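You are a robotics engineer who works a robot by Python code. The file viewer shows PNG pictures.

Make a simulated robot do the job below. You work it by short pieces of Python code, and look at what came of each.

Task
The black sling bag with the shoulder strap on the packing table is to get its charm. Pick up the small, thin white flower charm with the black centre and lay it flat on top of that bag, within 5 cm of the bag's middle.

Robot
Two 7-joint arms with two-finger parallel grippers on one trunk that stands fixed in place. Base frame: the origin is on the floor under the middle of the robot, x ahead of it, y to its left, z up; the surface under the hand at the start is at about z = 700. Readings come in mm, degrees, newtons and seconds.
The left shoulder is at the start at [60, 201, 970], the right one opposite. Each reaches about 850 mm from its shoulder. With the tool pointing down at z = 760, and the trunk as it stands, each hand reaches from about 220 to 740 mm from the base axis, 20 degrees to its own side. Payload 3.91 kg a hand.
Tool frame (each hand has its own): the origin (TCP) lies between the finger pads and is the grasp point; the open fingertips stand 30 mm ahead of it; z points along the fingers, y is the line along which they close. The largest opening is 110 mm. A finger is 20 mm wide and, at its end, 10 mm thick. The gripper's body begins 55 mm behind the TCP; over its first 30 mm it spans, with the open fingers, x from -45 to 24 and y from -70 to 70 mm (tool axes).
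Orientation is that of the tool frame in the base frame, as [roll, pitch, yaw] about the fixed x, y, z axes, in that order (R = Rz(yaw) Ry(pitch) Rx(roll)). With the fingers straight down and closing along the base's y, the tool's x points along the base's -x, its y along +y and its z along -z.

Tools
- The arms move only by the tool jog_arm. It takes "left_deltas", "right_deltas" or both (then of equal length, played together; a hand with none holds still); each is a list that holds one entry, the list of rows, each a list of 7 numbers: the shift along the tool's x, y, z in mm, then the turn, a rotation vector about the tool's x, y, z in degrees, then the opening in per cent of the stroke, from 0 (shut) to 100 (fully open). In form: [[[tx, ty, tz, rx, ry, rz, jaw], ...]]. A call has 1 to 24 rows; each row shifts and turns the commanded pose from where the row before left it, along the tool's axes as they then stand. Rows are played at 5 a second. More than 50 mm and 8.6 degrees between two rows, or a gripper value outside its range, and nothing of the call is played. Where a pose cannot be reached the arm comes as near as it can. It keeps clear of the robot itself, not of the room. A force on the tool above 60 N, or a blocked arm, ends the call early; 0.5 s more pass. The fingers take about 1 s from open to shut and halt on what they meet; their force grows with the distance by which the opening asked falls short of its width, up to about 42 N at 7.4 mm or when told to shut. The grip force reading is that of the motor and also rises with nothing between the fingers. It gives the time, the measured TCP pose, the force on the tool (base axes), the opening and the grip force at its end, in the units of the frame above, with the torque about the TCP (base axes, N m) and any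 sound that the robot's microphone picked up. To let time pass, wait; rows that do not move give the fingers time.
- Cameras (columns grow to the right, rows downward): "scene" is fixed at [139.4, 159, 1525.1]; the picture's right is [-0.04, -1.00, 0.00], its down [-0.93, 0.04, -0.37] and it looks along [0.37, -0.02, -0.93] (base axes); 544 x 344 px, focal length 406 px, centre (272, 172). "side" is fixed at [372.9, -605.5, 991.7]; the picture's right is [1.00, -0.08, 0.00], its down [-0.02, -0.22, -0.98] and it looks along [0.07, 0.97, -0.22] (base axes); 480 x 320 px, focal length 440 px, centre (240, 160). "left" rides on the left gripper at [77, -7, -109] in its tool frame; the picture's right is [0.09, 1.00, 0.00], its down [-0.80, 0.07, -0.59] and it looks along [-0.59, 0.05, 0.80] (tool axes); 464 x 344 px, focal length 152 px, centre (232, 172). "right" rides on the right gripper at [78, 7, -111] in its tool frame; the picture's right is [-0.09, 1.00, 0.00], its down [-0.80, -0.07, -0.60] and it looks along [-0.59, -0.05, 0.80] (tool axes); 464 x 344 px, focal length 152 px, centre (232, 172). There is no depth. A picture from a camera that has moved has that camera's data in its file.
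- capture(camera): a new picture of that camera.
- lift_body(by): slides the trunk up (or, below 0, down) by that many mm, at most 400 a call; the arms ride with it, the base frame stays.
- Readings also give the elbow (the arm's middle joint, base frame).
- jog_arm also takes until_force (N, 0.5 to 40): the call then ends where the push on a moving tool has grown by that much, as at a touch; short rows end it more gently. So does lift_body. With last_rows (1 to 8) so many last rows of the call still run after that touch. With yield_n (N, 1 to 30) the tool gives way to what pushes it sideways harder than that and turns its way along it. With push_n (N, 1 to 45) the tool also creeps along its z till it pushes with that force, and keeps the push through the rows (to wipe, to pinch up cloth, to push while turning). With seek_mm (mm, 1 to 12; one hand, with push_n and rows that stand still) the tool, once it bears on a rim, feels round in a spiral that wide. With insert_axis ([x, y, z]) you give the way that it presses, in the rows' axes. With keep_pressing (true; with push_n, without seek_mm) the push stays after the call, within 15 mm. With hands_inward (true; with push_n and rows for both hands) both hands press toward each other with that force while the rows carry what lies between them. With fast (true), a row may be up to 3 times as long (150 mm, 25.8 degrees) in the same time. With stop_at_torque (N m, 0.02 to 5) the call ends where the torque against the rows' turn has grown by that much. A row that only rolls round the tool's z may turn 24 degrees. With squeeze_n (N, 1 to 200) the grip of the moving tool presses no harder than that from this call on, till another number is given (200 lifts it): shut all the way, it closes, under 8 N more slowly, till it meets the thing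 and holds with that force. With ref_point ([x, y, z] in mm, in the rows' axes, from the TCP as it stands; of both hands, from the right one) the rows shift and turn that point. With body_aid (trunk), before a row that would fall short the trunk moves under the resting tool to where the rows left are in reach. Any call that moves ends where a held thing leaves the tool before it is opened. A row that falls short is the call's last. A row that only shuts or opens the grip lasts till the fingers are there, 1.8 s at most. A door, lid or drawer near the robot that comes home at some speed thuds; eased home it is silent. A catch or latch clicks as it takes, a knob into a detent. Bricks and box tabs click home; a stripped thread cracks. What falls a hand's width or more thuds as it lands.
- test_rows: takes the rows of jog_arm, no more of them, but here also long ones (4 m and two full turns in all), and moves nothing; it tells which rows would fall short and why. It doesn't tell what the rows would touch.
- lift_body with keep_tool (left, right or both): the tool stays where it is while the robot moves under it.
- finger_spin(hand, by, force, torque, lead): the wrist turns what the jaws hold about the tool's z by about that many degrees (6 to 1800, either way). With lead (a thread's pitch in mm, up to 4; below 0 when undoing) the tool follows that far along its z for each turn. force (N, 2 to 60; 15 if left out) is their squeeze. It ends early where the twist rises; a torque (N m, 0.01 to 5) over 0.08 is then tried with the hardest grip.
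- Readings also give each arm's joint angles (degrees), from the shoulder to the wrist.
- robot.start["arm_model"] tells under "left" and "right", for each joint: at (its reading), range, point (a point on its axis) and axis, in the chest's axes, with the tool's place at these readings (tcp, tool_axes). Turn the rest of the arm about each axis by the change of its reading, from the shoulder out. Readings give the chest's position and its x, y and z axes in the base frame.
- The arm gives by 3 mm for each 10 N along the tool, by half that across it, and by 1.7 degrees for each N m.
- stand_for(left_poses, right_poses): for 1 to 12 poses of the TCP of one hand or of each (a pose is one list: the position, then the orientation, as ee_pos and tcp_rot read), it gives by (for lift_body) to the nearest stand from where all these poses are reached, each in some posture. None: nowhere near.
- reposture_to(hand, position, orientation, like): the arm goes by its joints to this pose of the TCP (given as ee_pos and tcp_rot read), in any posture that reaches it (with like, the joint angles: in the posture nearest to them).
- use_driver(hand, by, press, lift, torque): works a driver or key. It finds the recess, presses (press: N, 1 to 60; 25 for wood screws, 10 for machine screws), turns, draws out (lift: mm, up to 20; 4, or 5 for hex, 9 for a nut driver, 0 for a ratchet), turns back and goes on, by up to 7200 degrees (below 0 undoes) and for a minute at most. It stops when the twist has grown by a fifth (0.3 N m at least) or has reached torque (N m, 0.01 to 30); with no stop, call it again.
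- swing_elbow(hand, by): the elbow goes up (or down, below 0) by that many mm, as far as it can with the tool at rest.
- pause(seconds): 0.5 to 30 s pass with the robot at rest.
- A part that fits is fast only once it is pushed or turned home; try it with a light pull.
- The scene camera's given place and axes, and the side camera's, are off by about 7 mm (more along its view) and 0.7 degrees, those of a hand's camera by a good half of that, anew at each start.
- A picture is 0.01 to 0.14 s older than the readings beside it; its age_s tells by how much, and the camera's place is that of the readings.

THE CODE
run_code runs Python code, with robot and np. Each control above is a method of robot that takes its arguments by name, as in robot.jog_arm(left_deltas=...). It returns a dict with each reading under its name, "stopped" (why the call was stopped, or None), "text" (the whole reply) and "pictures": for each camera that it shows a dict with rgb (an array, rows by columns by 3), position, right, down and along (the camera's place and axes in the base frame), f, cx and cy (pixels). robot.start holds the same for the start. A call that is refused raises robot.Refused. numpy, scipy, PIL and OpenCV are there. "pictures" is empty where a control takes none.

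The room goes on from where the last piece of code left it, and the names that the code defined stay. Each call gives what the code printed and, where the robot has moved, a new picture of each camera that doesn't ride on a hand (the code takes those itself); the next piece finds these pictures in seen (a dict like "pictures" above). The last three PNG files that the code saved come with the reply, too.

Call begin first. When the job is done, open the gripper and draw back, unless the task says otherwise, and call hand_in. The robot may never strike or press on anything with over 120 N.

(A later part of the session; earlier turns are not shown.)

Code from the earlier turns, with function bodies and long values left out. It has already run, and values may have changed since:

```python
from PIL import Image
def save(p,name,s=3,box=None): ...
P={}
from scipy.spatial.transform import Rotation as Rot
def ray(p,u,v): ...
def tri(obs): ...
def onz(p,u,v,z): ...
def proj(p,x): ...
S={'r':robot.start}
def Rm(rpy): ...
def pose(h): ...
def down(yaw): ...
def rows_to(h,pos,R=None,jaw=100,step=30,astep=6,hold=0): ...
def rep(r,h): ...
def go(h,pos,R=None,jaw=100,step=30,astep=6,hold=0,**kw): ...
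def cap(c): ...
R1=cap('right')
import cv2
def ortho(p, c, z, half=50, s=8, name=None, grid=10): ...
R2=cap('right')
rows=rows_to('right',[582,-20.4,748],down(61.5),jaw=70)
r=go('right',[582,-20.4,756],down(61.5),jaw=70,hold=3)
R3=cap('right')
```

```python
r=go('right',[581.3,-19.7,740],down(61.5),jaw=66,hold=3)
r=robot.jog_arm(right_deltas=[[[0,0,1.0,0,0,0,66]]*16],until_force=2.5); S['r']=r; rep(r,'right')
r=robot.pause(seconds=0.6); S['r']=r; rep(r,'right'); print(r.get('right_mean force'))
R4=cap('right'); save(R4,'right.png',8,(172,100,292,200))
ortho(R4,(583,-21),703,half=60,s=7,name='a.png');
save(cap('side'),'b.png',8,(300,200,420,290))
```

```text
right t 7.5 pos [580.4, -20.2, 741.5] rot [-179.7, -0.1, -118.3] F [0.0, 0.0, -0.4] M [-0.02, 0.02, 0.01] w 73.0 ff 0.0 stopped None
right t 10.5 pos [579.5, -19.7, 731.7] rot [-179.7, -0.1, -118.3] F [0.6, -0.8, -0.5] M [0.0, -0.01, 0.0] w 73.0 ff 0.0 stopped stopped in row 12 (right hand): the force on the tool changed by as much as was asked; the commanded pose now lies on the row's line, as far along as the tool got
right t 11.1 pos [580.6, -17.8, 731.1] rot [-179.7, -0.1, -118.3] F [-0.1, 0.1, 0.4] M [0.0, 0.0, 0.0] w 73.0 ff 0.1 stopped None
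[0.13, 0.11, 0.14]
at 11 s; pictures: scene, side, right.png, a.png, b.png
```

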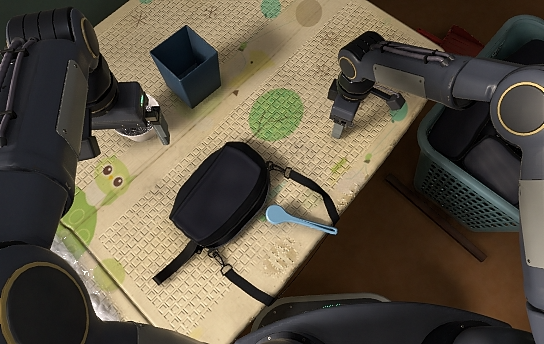

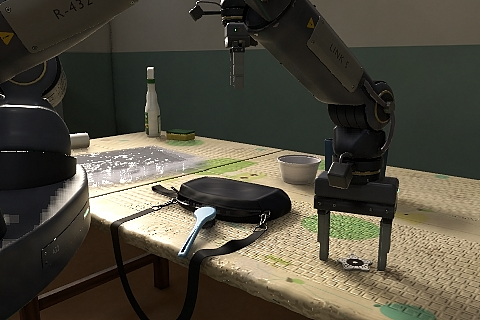

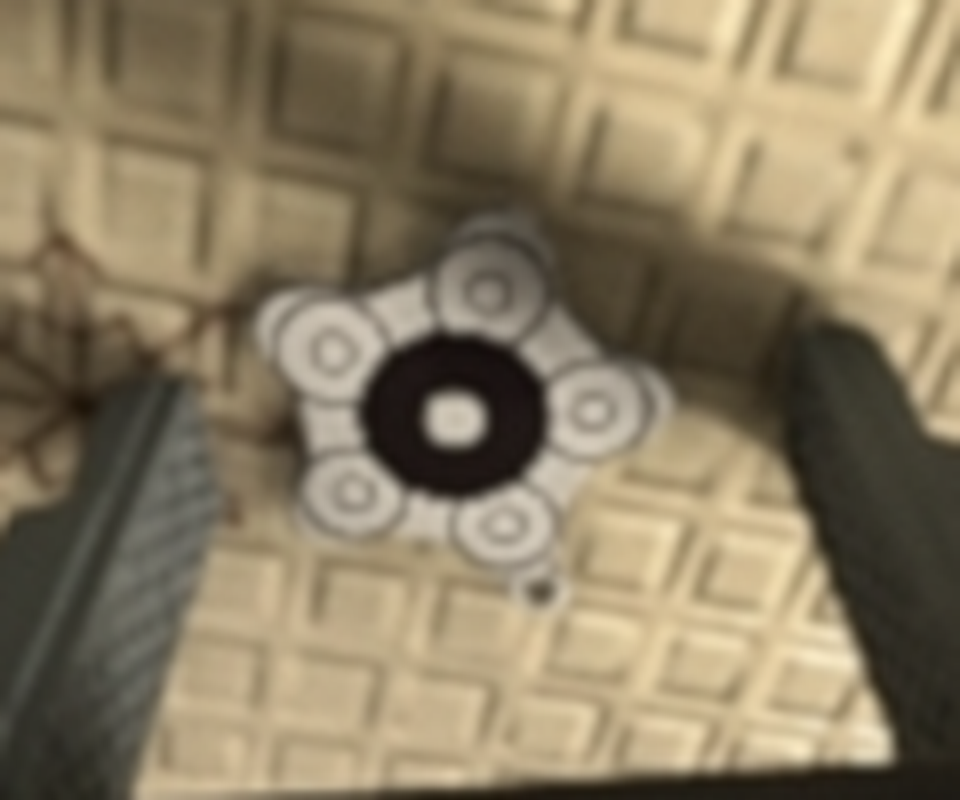

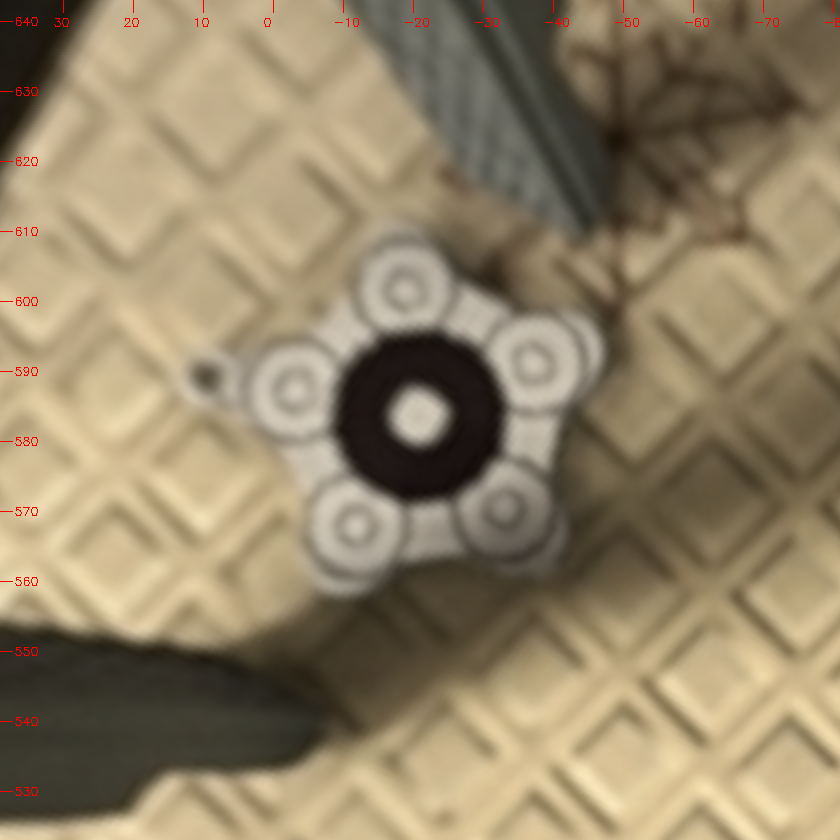

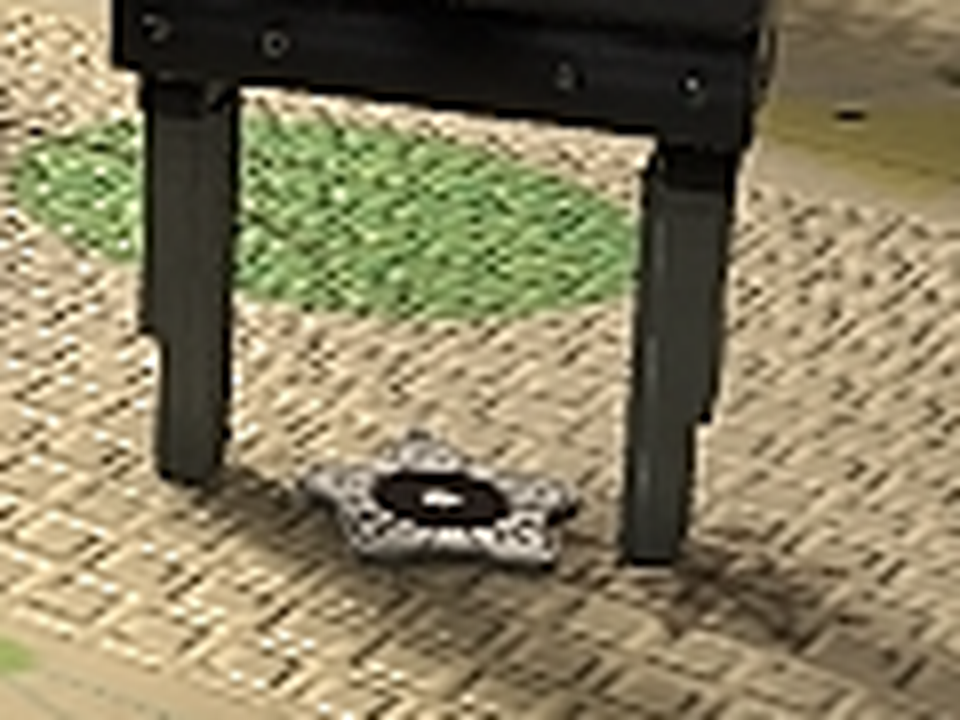

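```python
def jog(h,rows,**kw):
    r=robot.jog_arm(**{h+'_deltas':[rows]},**kw); S['r']=r; rep(r,h); print('   mean',r.get(h+'_mean force')); return r
J=66
r=jog('right',[[0,-2,0,0,0,0,J]]+[[0,0,0,0,0,0,J]]*4)
for i in range(6):
    r=jog('right',[[0,0,0.4,0,0,0,J]]+[[0,0,0,0,0,0,J]]*5)
    if r['right_mean force'][2]>0.9: break
```

```text
right t 12.2 pos [583.9, -19.6, 730.5] rot [-179.7, -0.1, -118.3] F [-0.1, -0.4, 0.3] M [-0.01, 0.01, -0.02] w 73.0 ff 0.1 stopped None
   mean [0.09, -0.12, 0.05]
right t 13.5 pos [584.1, -19.5, 730.7] rot [-179.7, -0.1, -118.3] F [0.9, -0.4, -0.1] M [0.03, -0.01, 0.0] w 73.0 ff 0.0 stopped None
   mean [-0.13, 0.17, 0.01]
right t 14.8 pos [584.1, -19.5, 730.7] rot [-179.7, -0.1, -118.3] F [0.2, 0.4, -0.2] M [-0.04, -0.02, 0.01] w 73.0 ff 0.1 stopped None
   mean [0.05, -0.14, 0.07]
right t 16.1 pos [584.1, -19.6, 730.5] rot [-179.8, 0.0, -118.4] F [1.2, 1.1, 2.2] M [0.04, 0.05, -0.07] w 72.9 ff 0.0 stopped None
   mean [0.89, 0.55, 1.61]
at 16 s; pictures: scene, side
```

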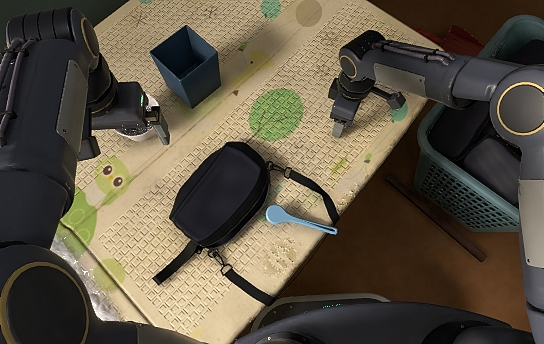

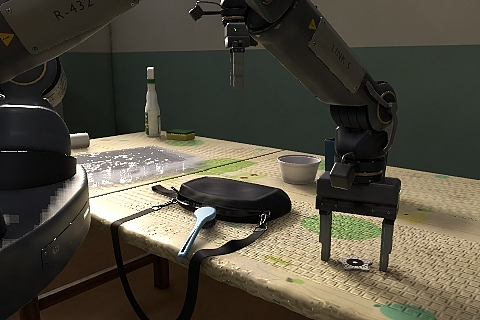

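```python
r=jog('right',[[0,0,-0.4,0,0,0,J]]+[[0,0,0,0,0,0,J]]*3)
r=jog('right',[[0,0,0,0,0,0,j] for j in (62,58,55,52,49,46,43,40,37,34,30,30,30,30)],squeeze_n=10)
R5=cap('right'); save(R5,'right.png',8,(172,100,292,200))
save(cap('side'),'b.png',8,(300,200,420,290))
```

```text
right t 17.0 pos [584.1, -19.7, 730.4] rot [-180.0, -0.1, -118.5] F [1.6, 0.3, 2.0] M [0.05, 0.07, -0.07] w 72.9 ff 0.1 stopped None
   mean [1.17, 0.66, 1.71]
right t 20.6 pos [583.7, -19.6, 730.7] rot [-179.9, -0.1, -118.4] F [-0.4, 1.3, -1.2] M [-0.01, 0.04, 0.01] w 49.6 ff 11.1 stopped None
   mean [0.14, -0.03, 0.15]
at 21 s; pictures: scene, side, right.png, b.png
```

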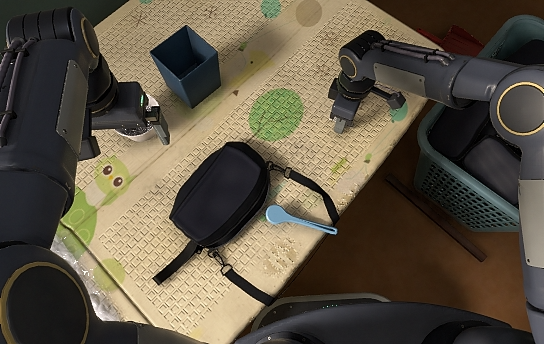

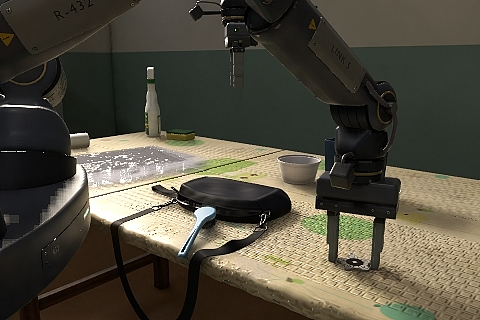

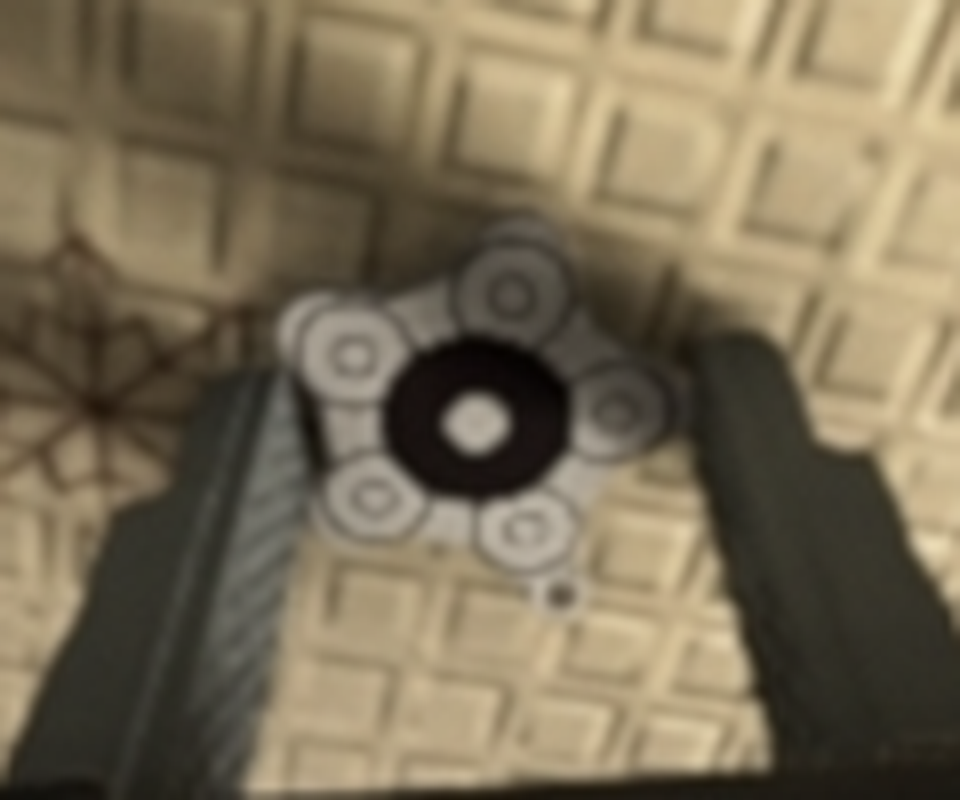

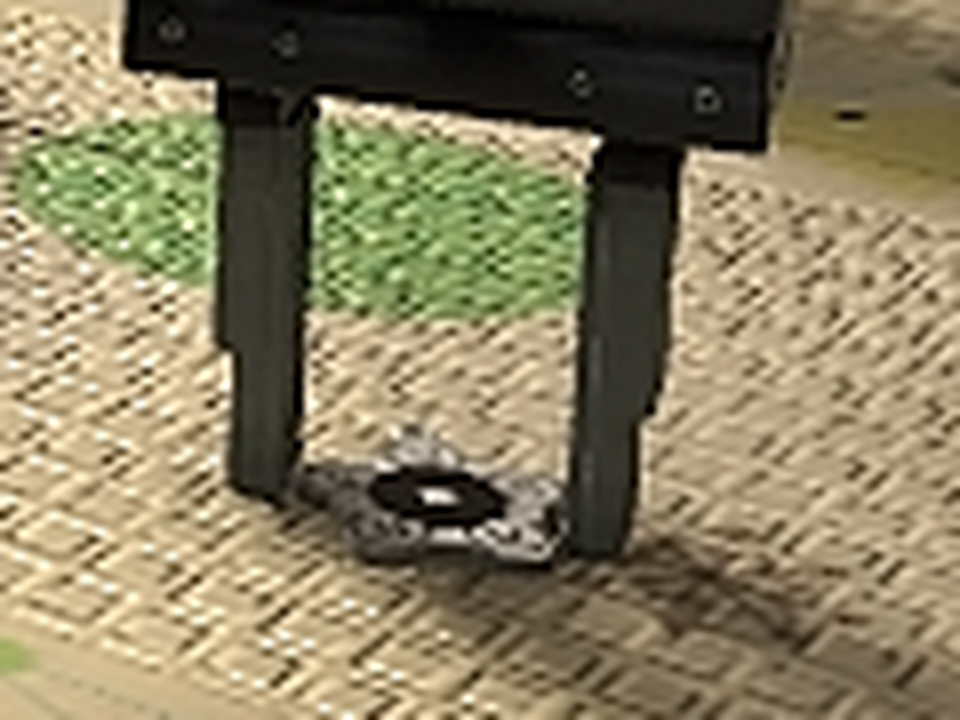

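```python
J=30
r=jog('right',[[0,0,-d,0,0,0,J] for d in (1,2,3,4,5,5,0,0,0)],squeeze_n=10)
R6=cap('right'); save(R6,'right.png',8,(172,100,292,200))
save(cap('side'),'b.png',8,(300,200,420,290))
# bag: top-down views
ortho(P['scene'],(405,250),750,half=180,s=2.5,name='a.png',grid=20);
```

```text
right t 22.5 pos [583.2, -19.3, 748.8] rot [180.0, 0.0, -118.4] F [-0.4, -0.7, 0.1] M [-0.01, 0.01, 0.0] w 49.6 ff 10.6 stopped None
   mean [-0.06, -0.16, -0.11]
at 23 s; pictures: scene, side, right.png, b.png, a.png
```

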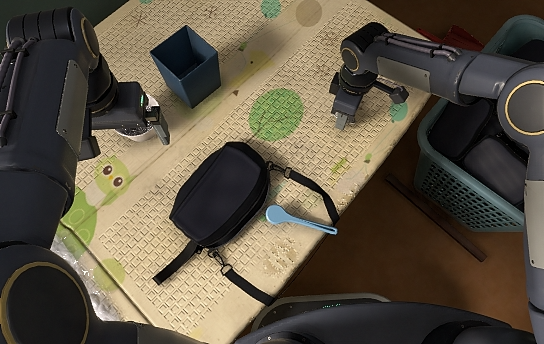

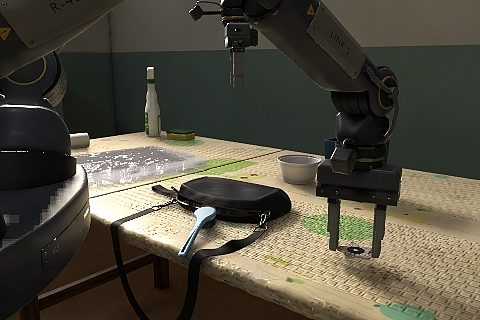

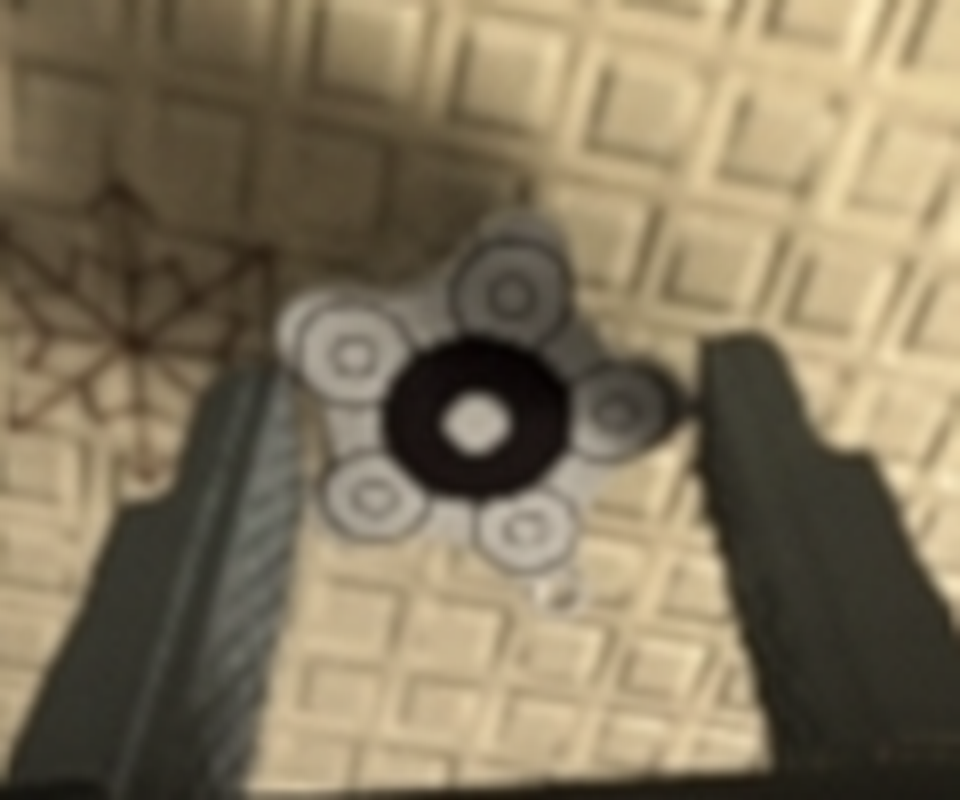

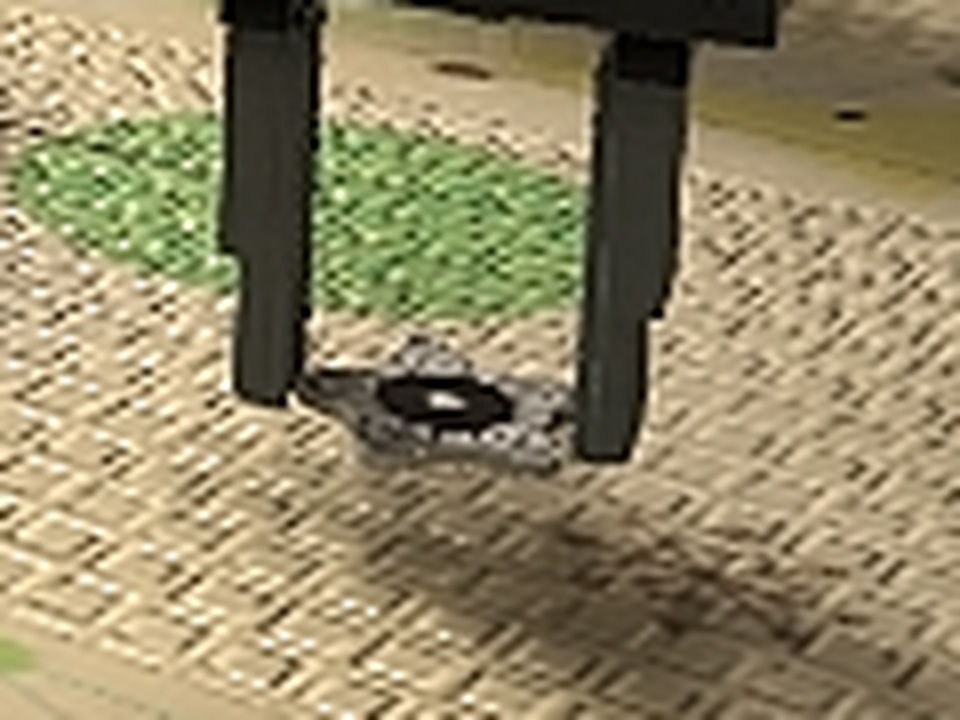

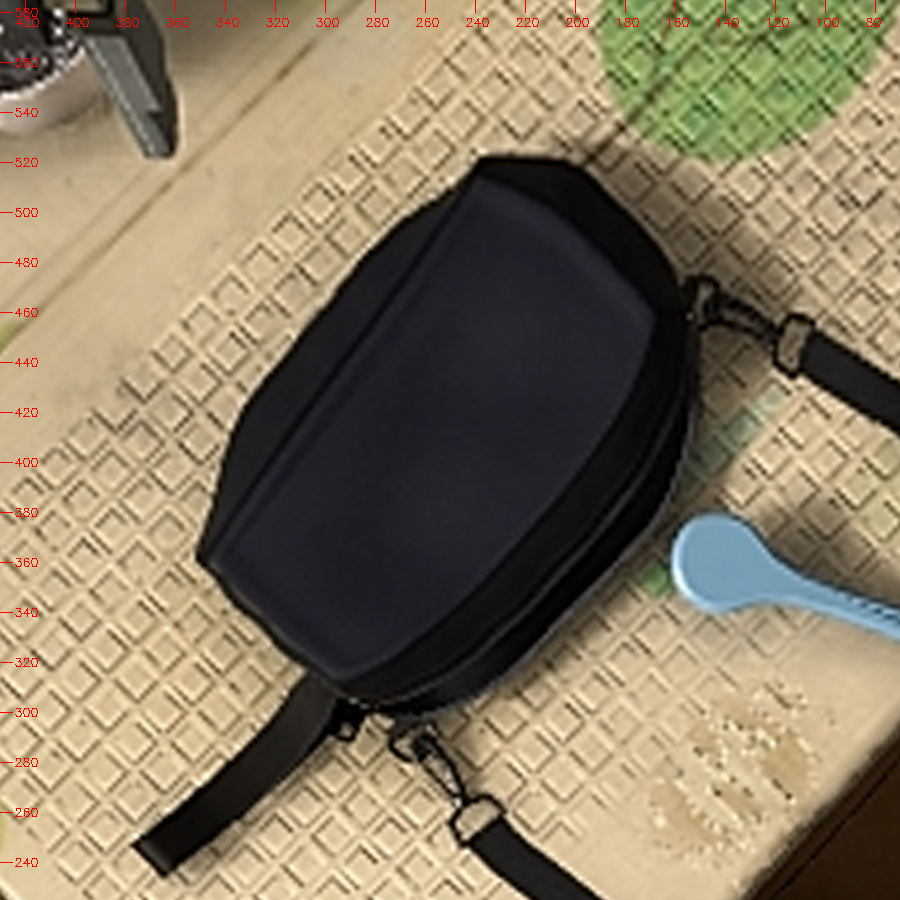

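```python
def bright(p,g=0.55):
    q=dict(p); q['rgb']=(255*(p['rgb']/255.)**g).astype('uint8'); return q
L=cap('left')
ortho(bright(L),(405,250),750,half=180,s=2.5,name='a.png',grid=20)
save(bright(P['side']),'b.png',8,(145,165,305,235))
for nm,obs in dict(A=[(P['scene'],680/3,440/3),(P['left'],512/3,392/3),(P['side'],838/3,568/3)],
                   B=[(P['scene'],787/3,510/3),(P['left'],405/3,310/3),(P['side'],765/3,598/3)],
                   C=[(P['scene'],600/3,725/3),(P['left'],565/3,82/3)],
                   D=[(P['scene'],517/3,652/3),(P['left'],665/3,200/3)]).items():
    x,e=tri(obs); print(nm,x,np.array(e))
```

```text
A [514.8 240.3 735. ] [4.1 7.7 3.6]
B [458.2 170.4 736. ] [6.1 8.1 4.1]
C [321.2 295.1 714.2] [1.6 1.6]
D [373.9 354.6 712. ] [0.1 0.1]
at 23 s; pictures: a.png, b.png
```

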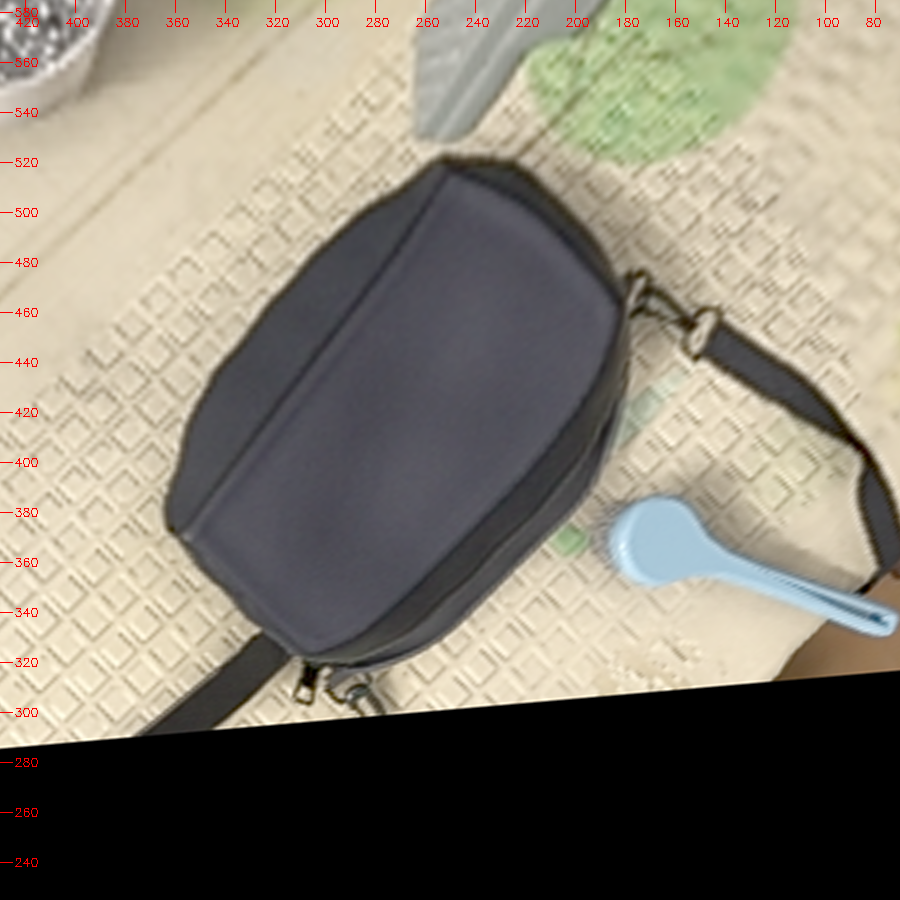

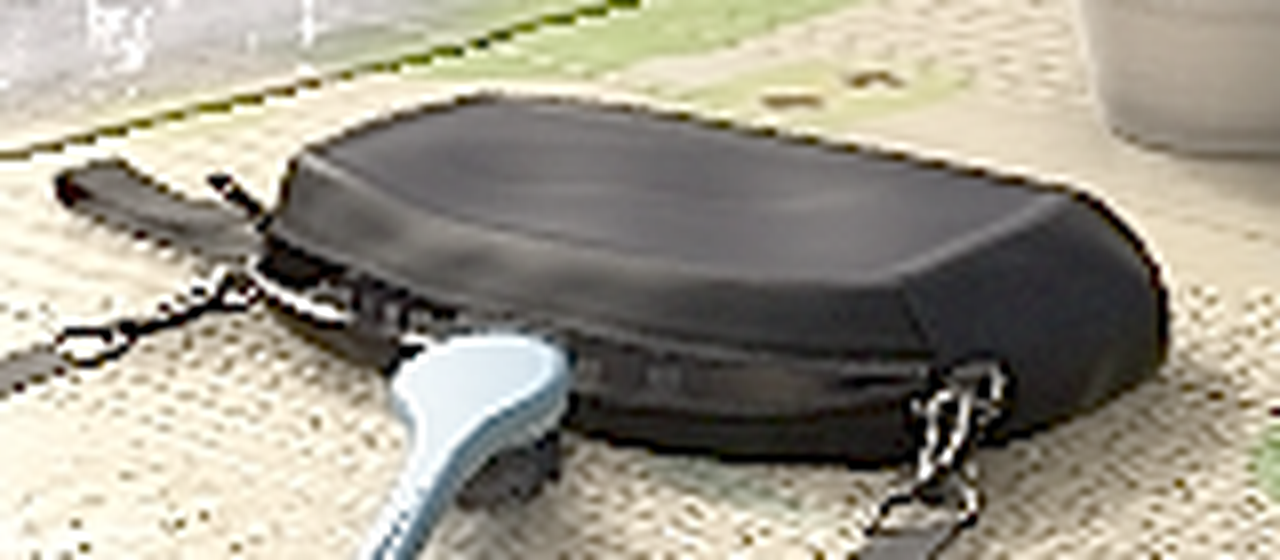

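```python
for nm,obs in dict(A=[(P['scene'],680/3,440/3),(P['left'],512/3,392/3),(P['side'],279.4,189)],
                   B=[(P['scene'],787/3,510/3),(P['left'],405/3,310/3),(P['side'],258.1,200)],
                   C=[(P['scene'],600/3,725/3),(P['left'],565/3,82/3),(P['side'],182.3,184.4)],
                   D=[(P['scene'],517/3,652/3),(P['left'],665/3,200/3),(P['side'],205,176.9)]).items():
    x,e=tri(obs); print(nm,x,np.array(e))
rows=rows_to('left',[420,520,975],down(0)); print(robot.test_rows(left_deltas=[rows])['text'])
r=go('left',[420,520,975],down(0),jaw=100,step=25)
rep(r,'right')
r=go('right',[578,-12,830],down(61.5),jaw=30,step=12,squeeze_n=10)
rows=rows_to('right',[418,259,830],down(61.5),jaw=30,step=16); print(len(rows),robot.test_rows(right_deltas=[rows])['text'])
```

```text
A [514.7 240.4 735.5] [4.  7.8 3.9]
B [460.7 169.7 734.1] [4.9 9.2 7. ]
C [320.2 295.8 733. ] [5.1 4.7 2.3]
D [369.6 352.8 734.2] [3.9 4.5 2.2]
every row is in reach
left t 24.7 pos [419.8, 518.6, 976.2] rot [179.9, 0.0, -180.0] F [-0.1, 0.0, -0.5] M [0.03, -0.01, 0.0] w 109.9 ff 0.0 stopped None
right t 24.7 pos [583.2, -19.2, 748.7] rot [-179.9, -0.1, -118.4] F [0.2, -0.2, -0.3] M [0.0, 0.02, -0.01] w 49.6 ff 10.6 stopped None
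right t 26.6 pos [578.0, -13.0, 831.1] rot [-179.9, 0.0, -118.4] F [-1.1, 0.2, -1.2] M [-0.02, 0.03, 0.0] w 49.6 ff 11.0 stopped None
20 every row is in reach
at 27 s; pictures: scene, side
```

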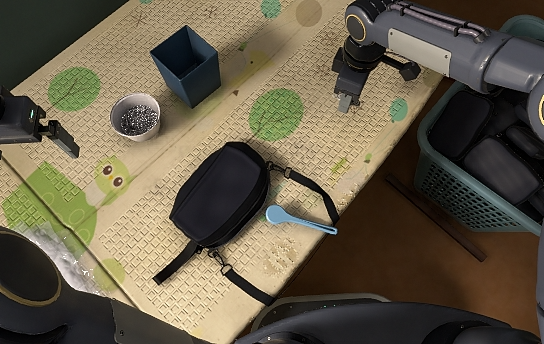

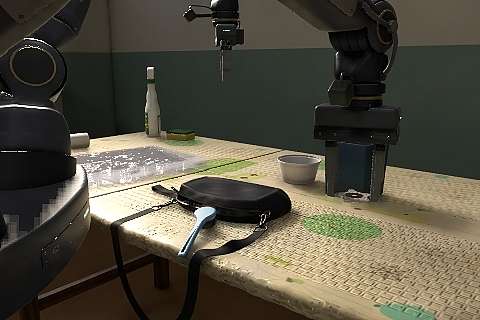

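```python
r=go('right',[418,259,825],down(61.5),jaw=30,step=16,hold=3,squeeze_n=10)
print(r['right_joint angles'],r['right_elbow'])
R7=cap('right'); save(bright(R7,.7),'right.png',3)
L2=cap('left'); save(bright(L2,.7),'left.png',3)
save(bright(cap('side')),'b.png',8,(145,135,305,235))
```

```text
right t 31.2 pos [418.2, 259.3, 825.0] rot [179.9, 0.3, -118.6] F [-0.4, -0.3, 0.7] M [0.0, -0.02, 0.01] w 49.6 ff 11.0 stopped None
[-48.0, 74.9, 8.6, 52.3, -21.8, 70.3, 0.4] [281.0, -5.1, 1136.1]
at 31 s; pictures: scene, side, right.png, left.png, b.png
```

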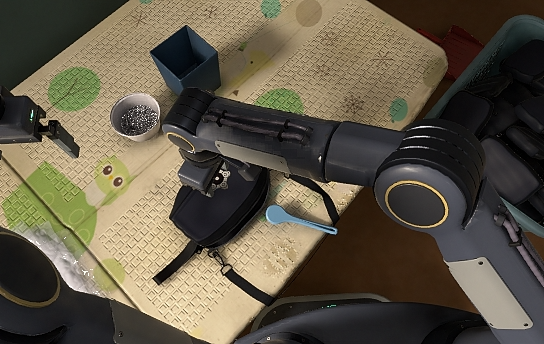

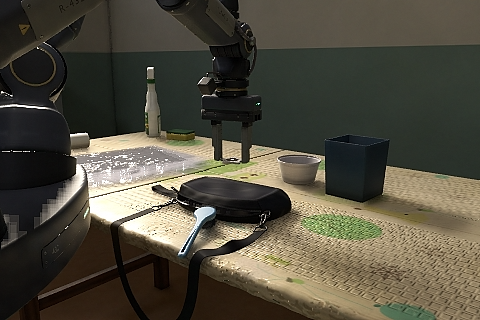

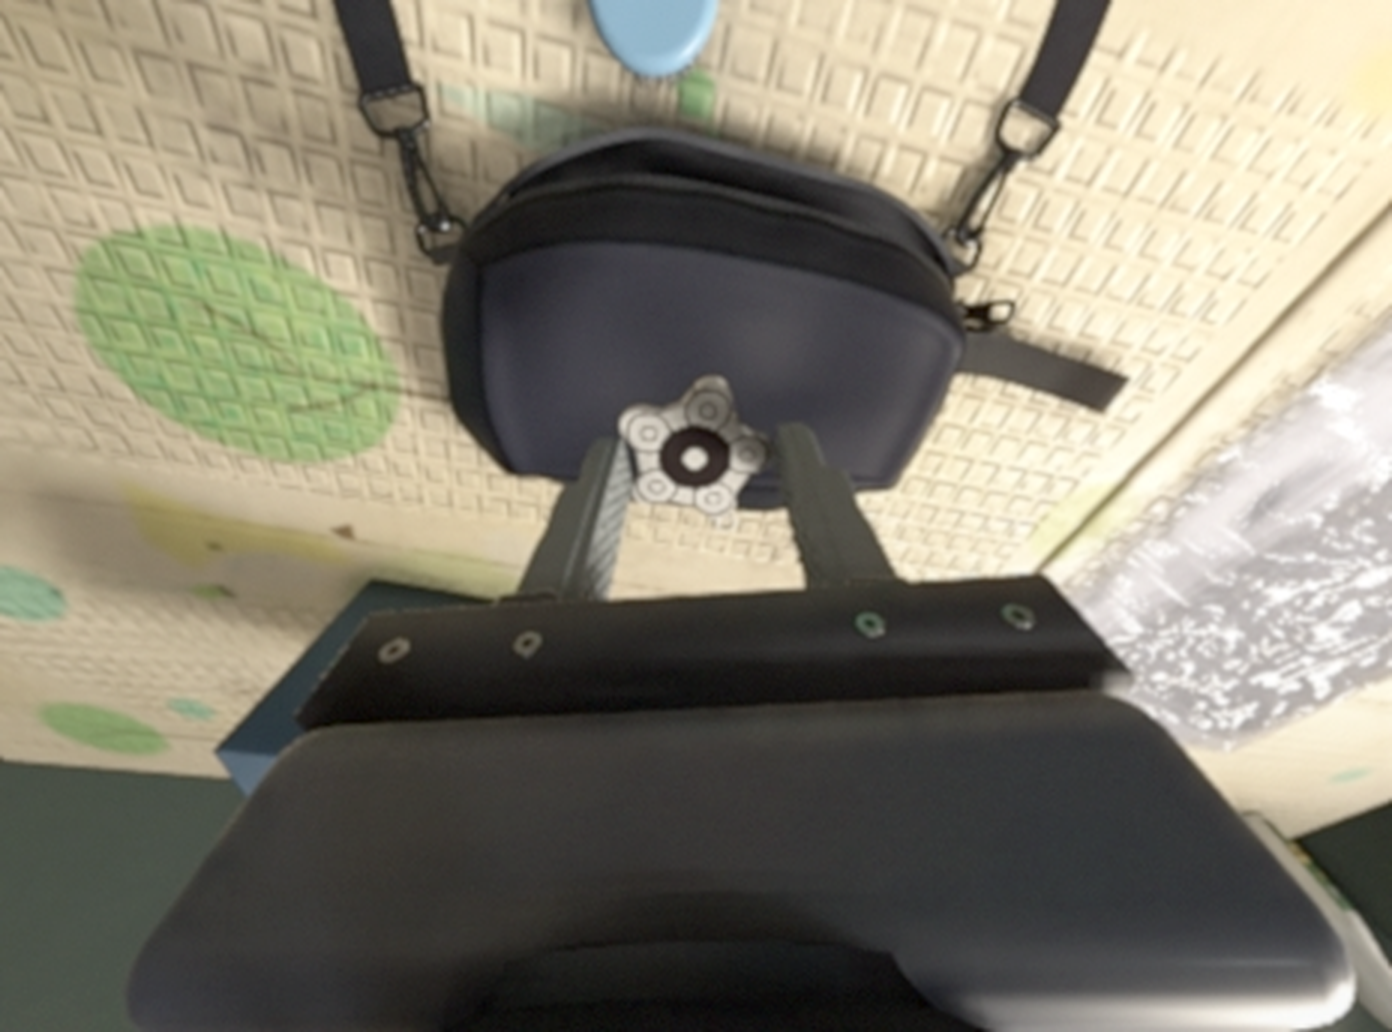

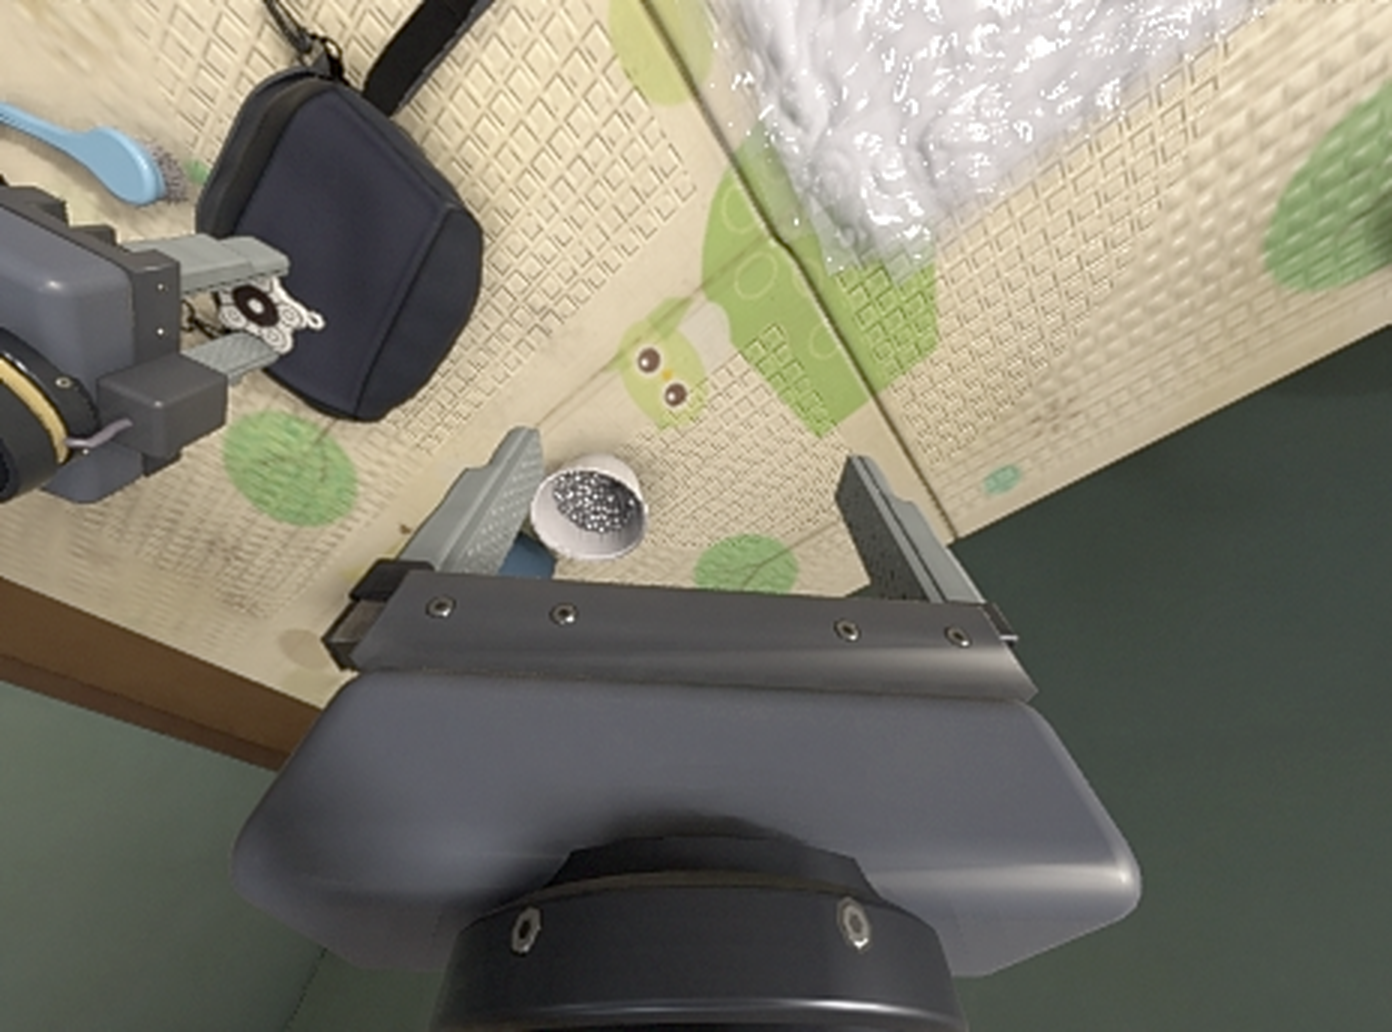

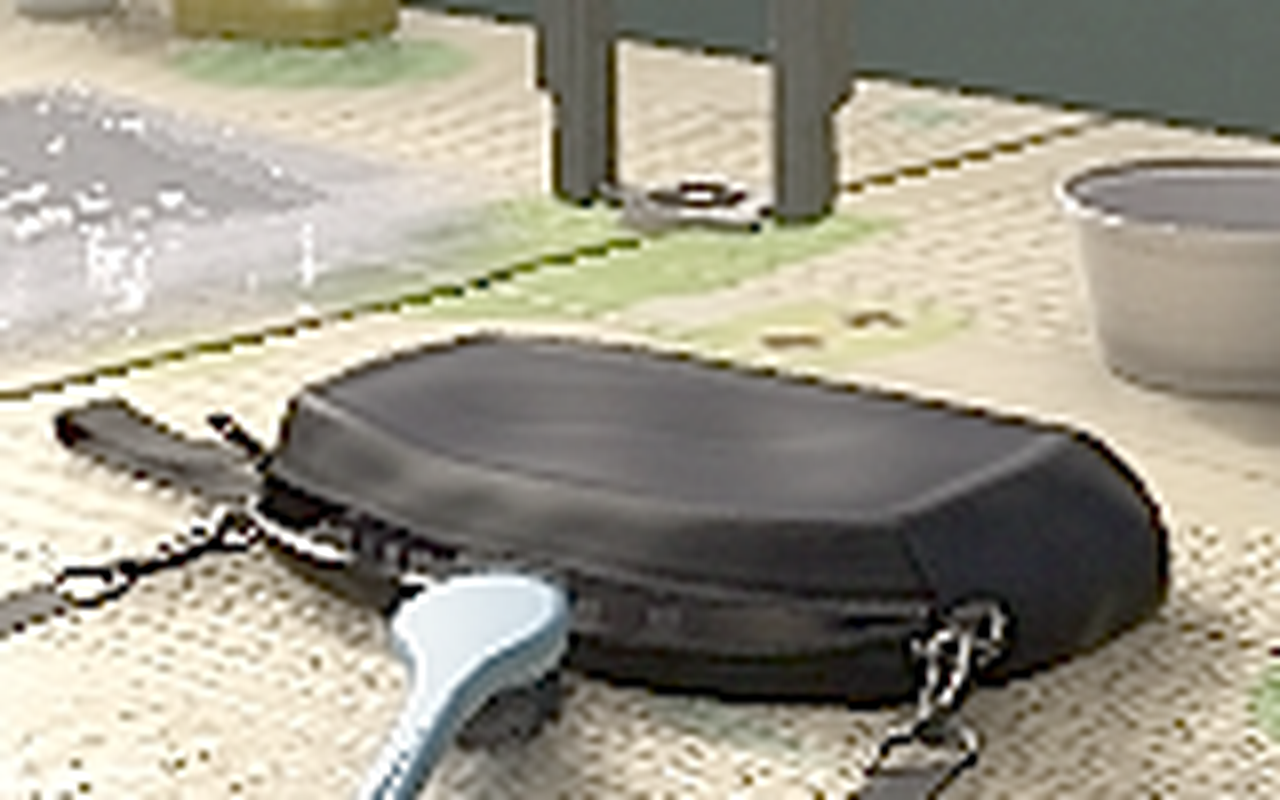

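```python
for nm,obs in dict(A=[(R7,515/3,470/3),(L2,355/3,408/3),(P['left'],512/3,392/3)],
                   B=[(R7,482/3,265/3),(P['left'],405/3,310/3)],
                   C=[(R7,958/3,335/3),(L2,335/3,85/3),(P['left'],565/3,82/3)],
                   D=[(R7,890/3,487/3),(L2,447/3,207/3),(P['left'],665/3,200/3)]).items():
    x,e=tri(obs); print(nm,x,np.array(e))
ims=[]
for p in (R7,L2,P['left']):
    im=ortho(bright(p),(418,259),738,half=140,s=2,grid=20); cv2.drawMarker(im,(280,280),(0,255,0),0,20,1); ims.append(im)
Image.fromarray(np.hstack(ims)).save('a.png')
```

```text
A [513.3 243.7 734.9] [4.7 3.4 6.6]
B [457.4 172.4 730.8] [4.1 4.1]
C [317.7 300.8 734.9] [5.8 3.2 7.2]
D [368.1 356.  741.2] [5.7 1.  4.8]
at 31 s; pictures: a.png
```

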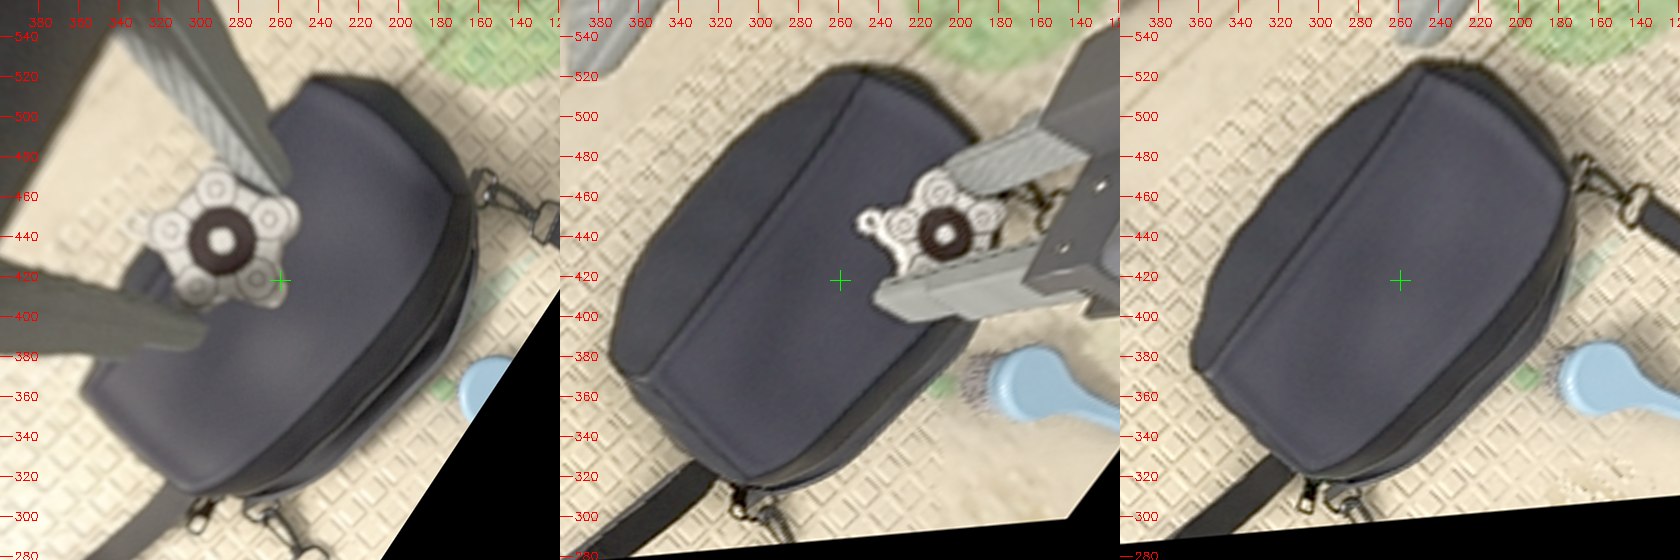

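```python
r=go('right',[412.5,260,785],down(61.5),jaw=30,step=8,hold=2,squeeze_n=10,until_force=4)
save(bright(cap('side')),'a.png',8,(145,135,305,235))
r=jog('right',[[0,0,1.0,0,0,0,30]]*24,until_force=2.0,squeeze_n=10)
r=robot.pause(seconds=0.6); S['r']=r; rep(r,'right'); print(r.get('right_mean force'))
R8=cap('right'); save(bright(R8,.7),'right.png',8,(172,100,292,200))
save(bright(cap('side')),'b.png',8,(145,135,305,235))
```

```text
right t 33.4 pos [412.5, 259.8, 787.0] rot [-179.9, -0.3, -118.5] F [0.9, 0.1, 0.1] M [0.03, -0.03, 0.03] w 49.6 ff 10.7 stopped None
right t 38.6 pos [412.4, 260.8, 761.8] rot [-179.9, -0.2, -118.5] F [-0.1, -0.5, -0.1] M [-0.02, -0.04, 0.0] w 49.6 ff 10.7 stopped None
   mean None
right t 39.2 pos [412.5, 260.7, 761.7] rot [-179.9, -0.2, -118.5] F [0.0, -0.6, 0.6] M [0.0, -0.01, 0.0] w 49.6 ff 11.2 stopped None
[-0.45, -0.33, 0.17]
at 39 s; pictures: scene, side, a.png, right.png, b.png
```

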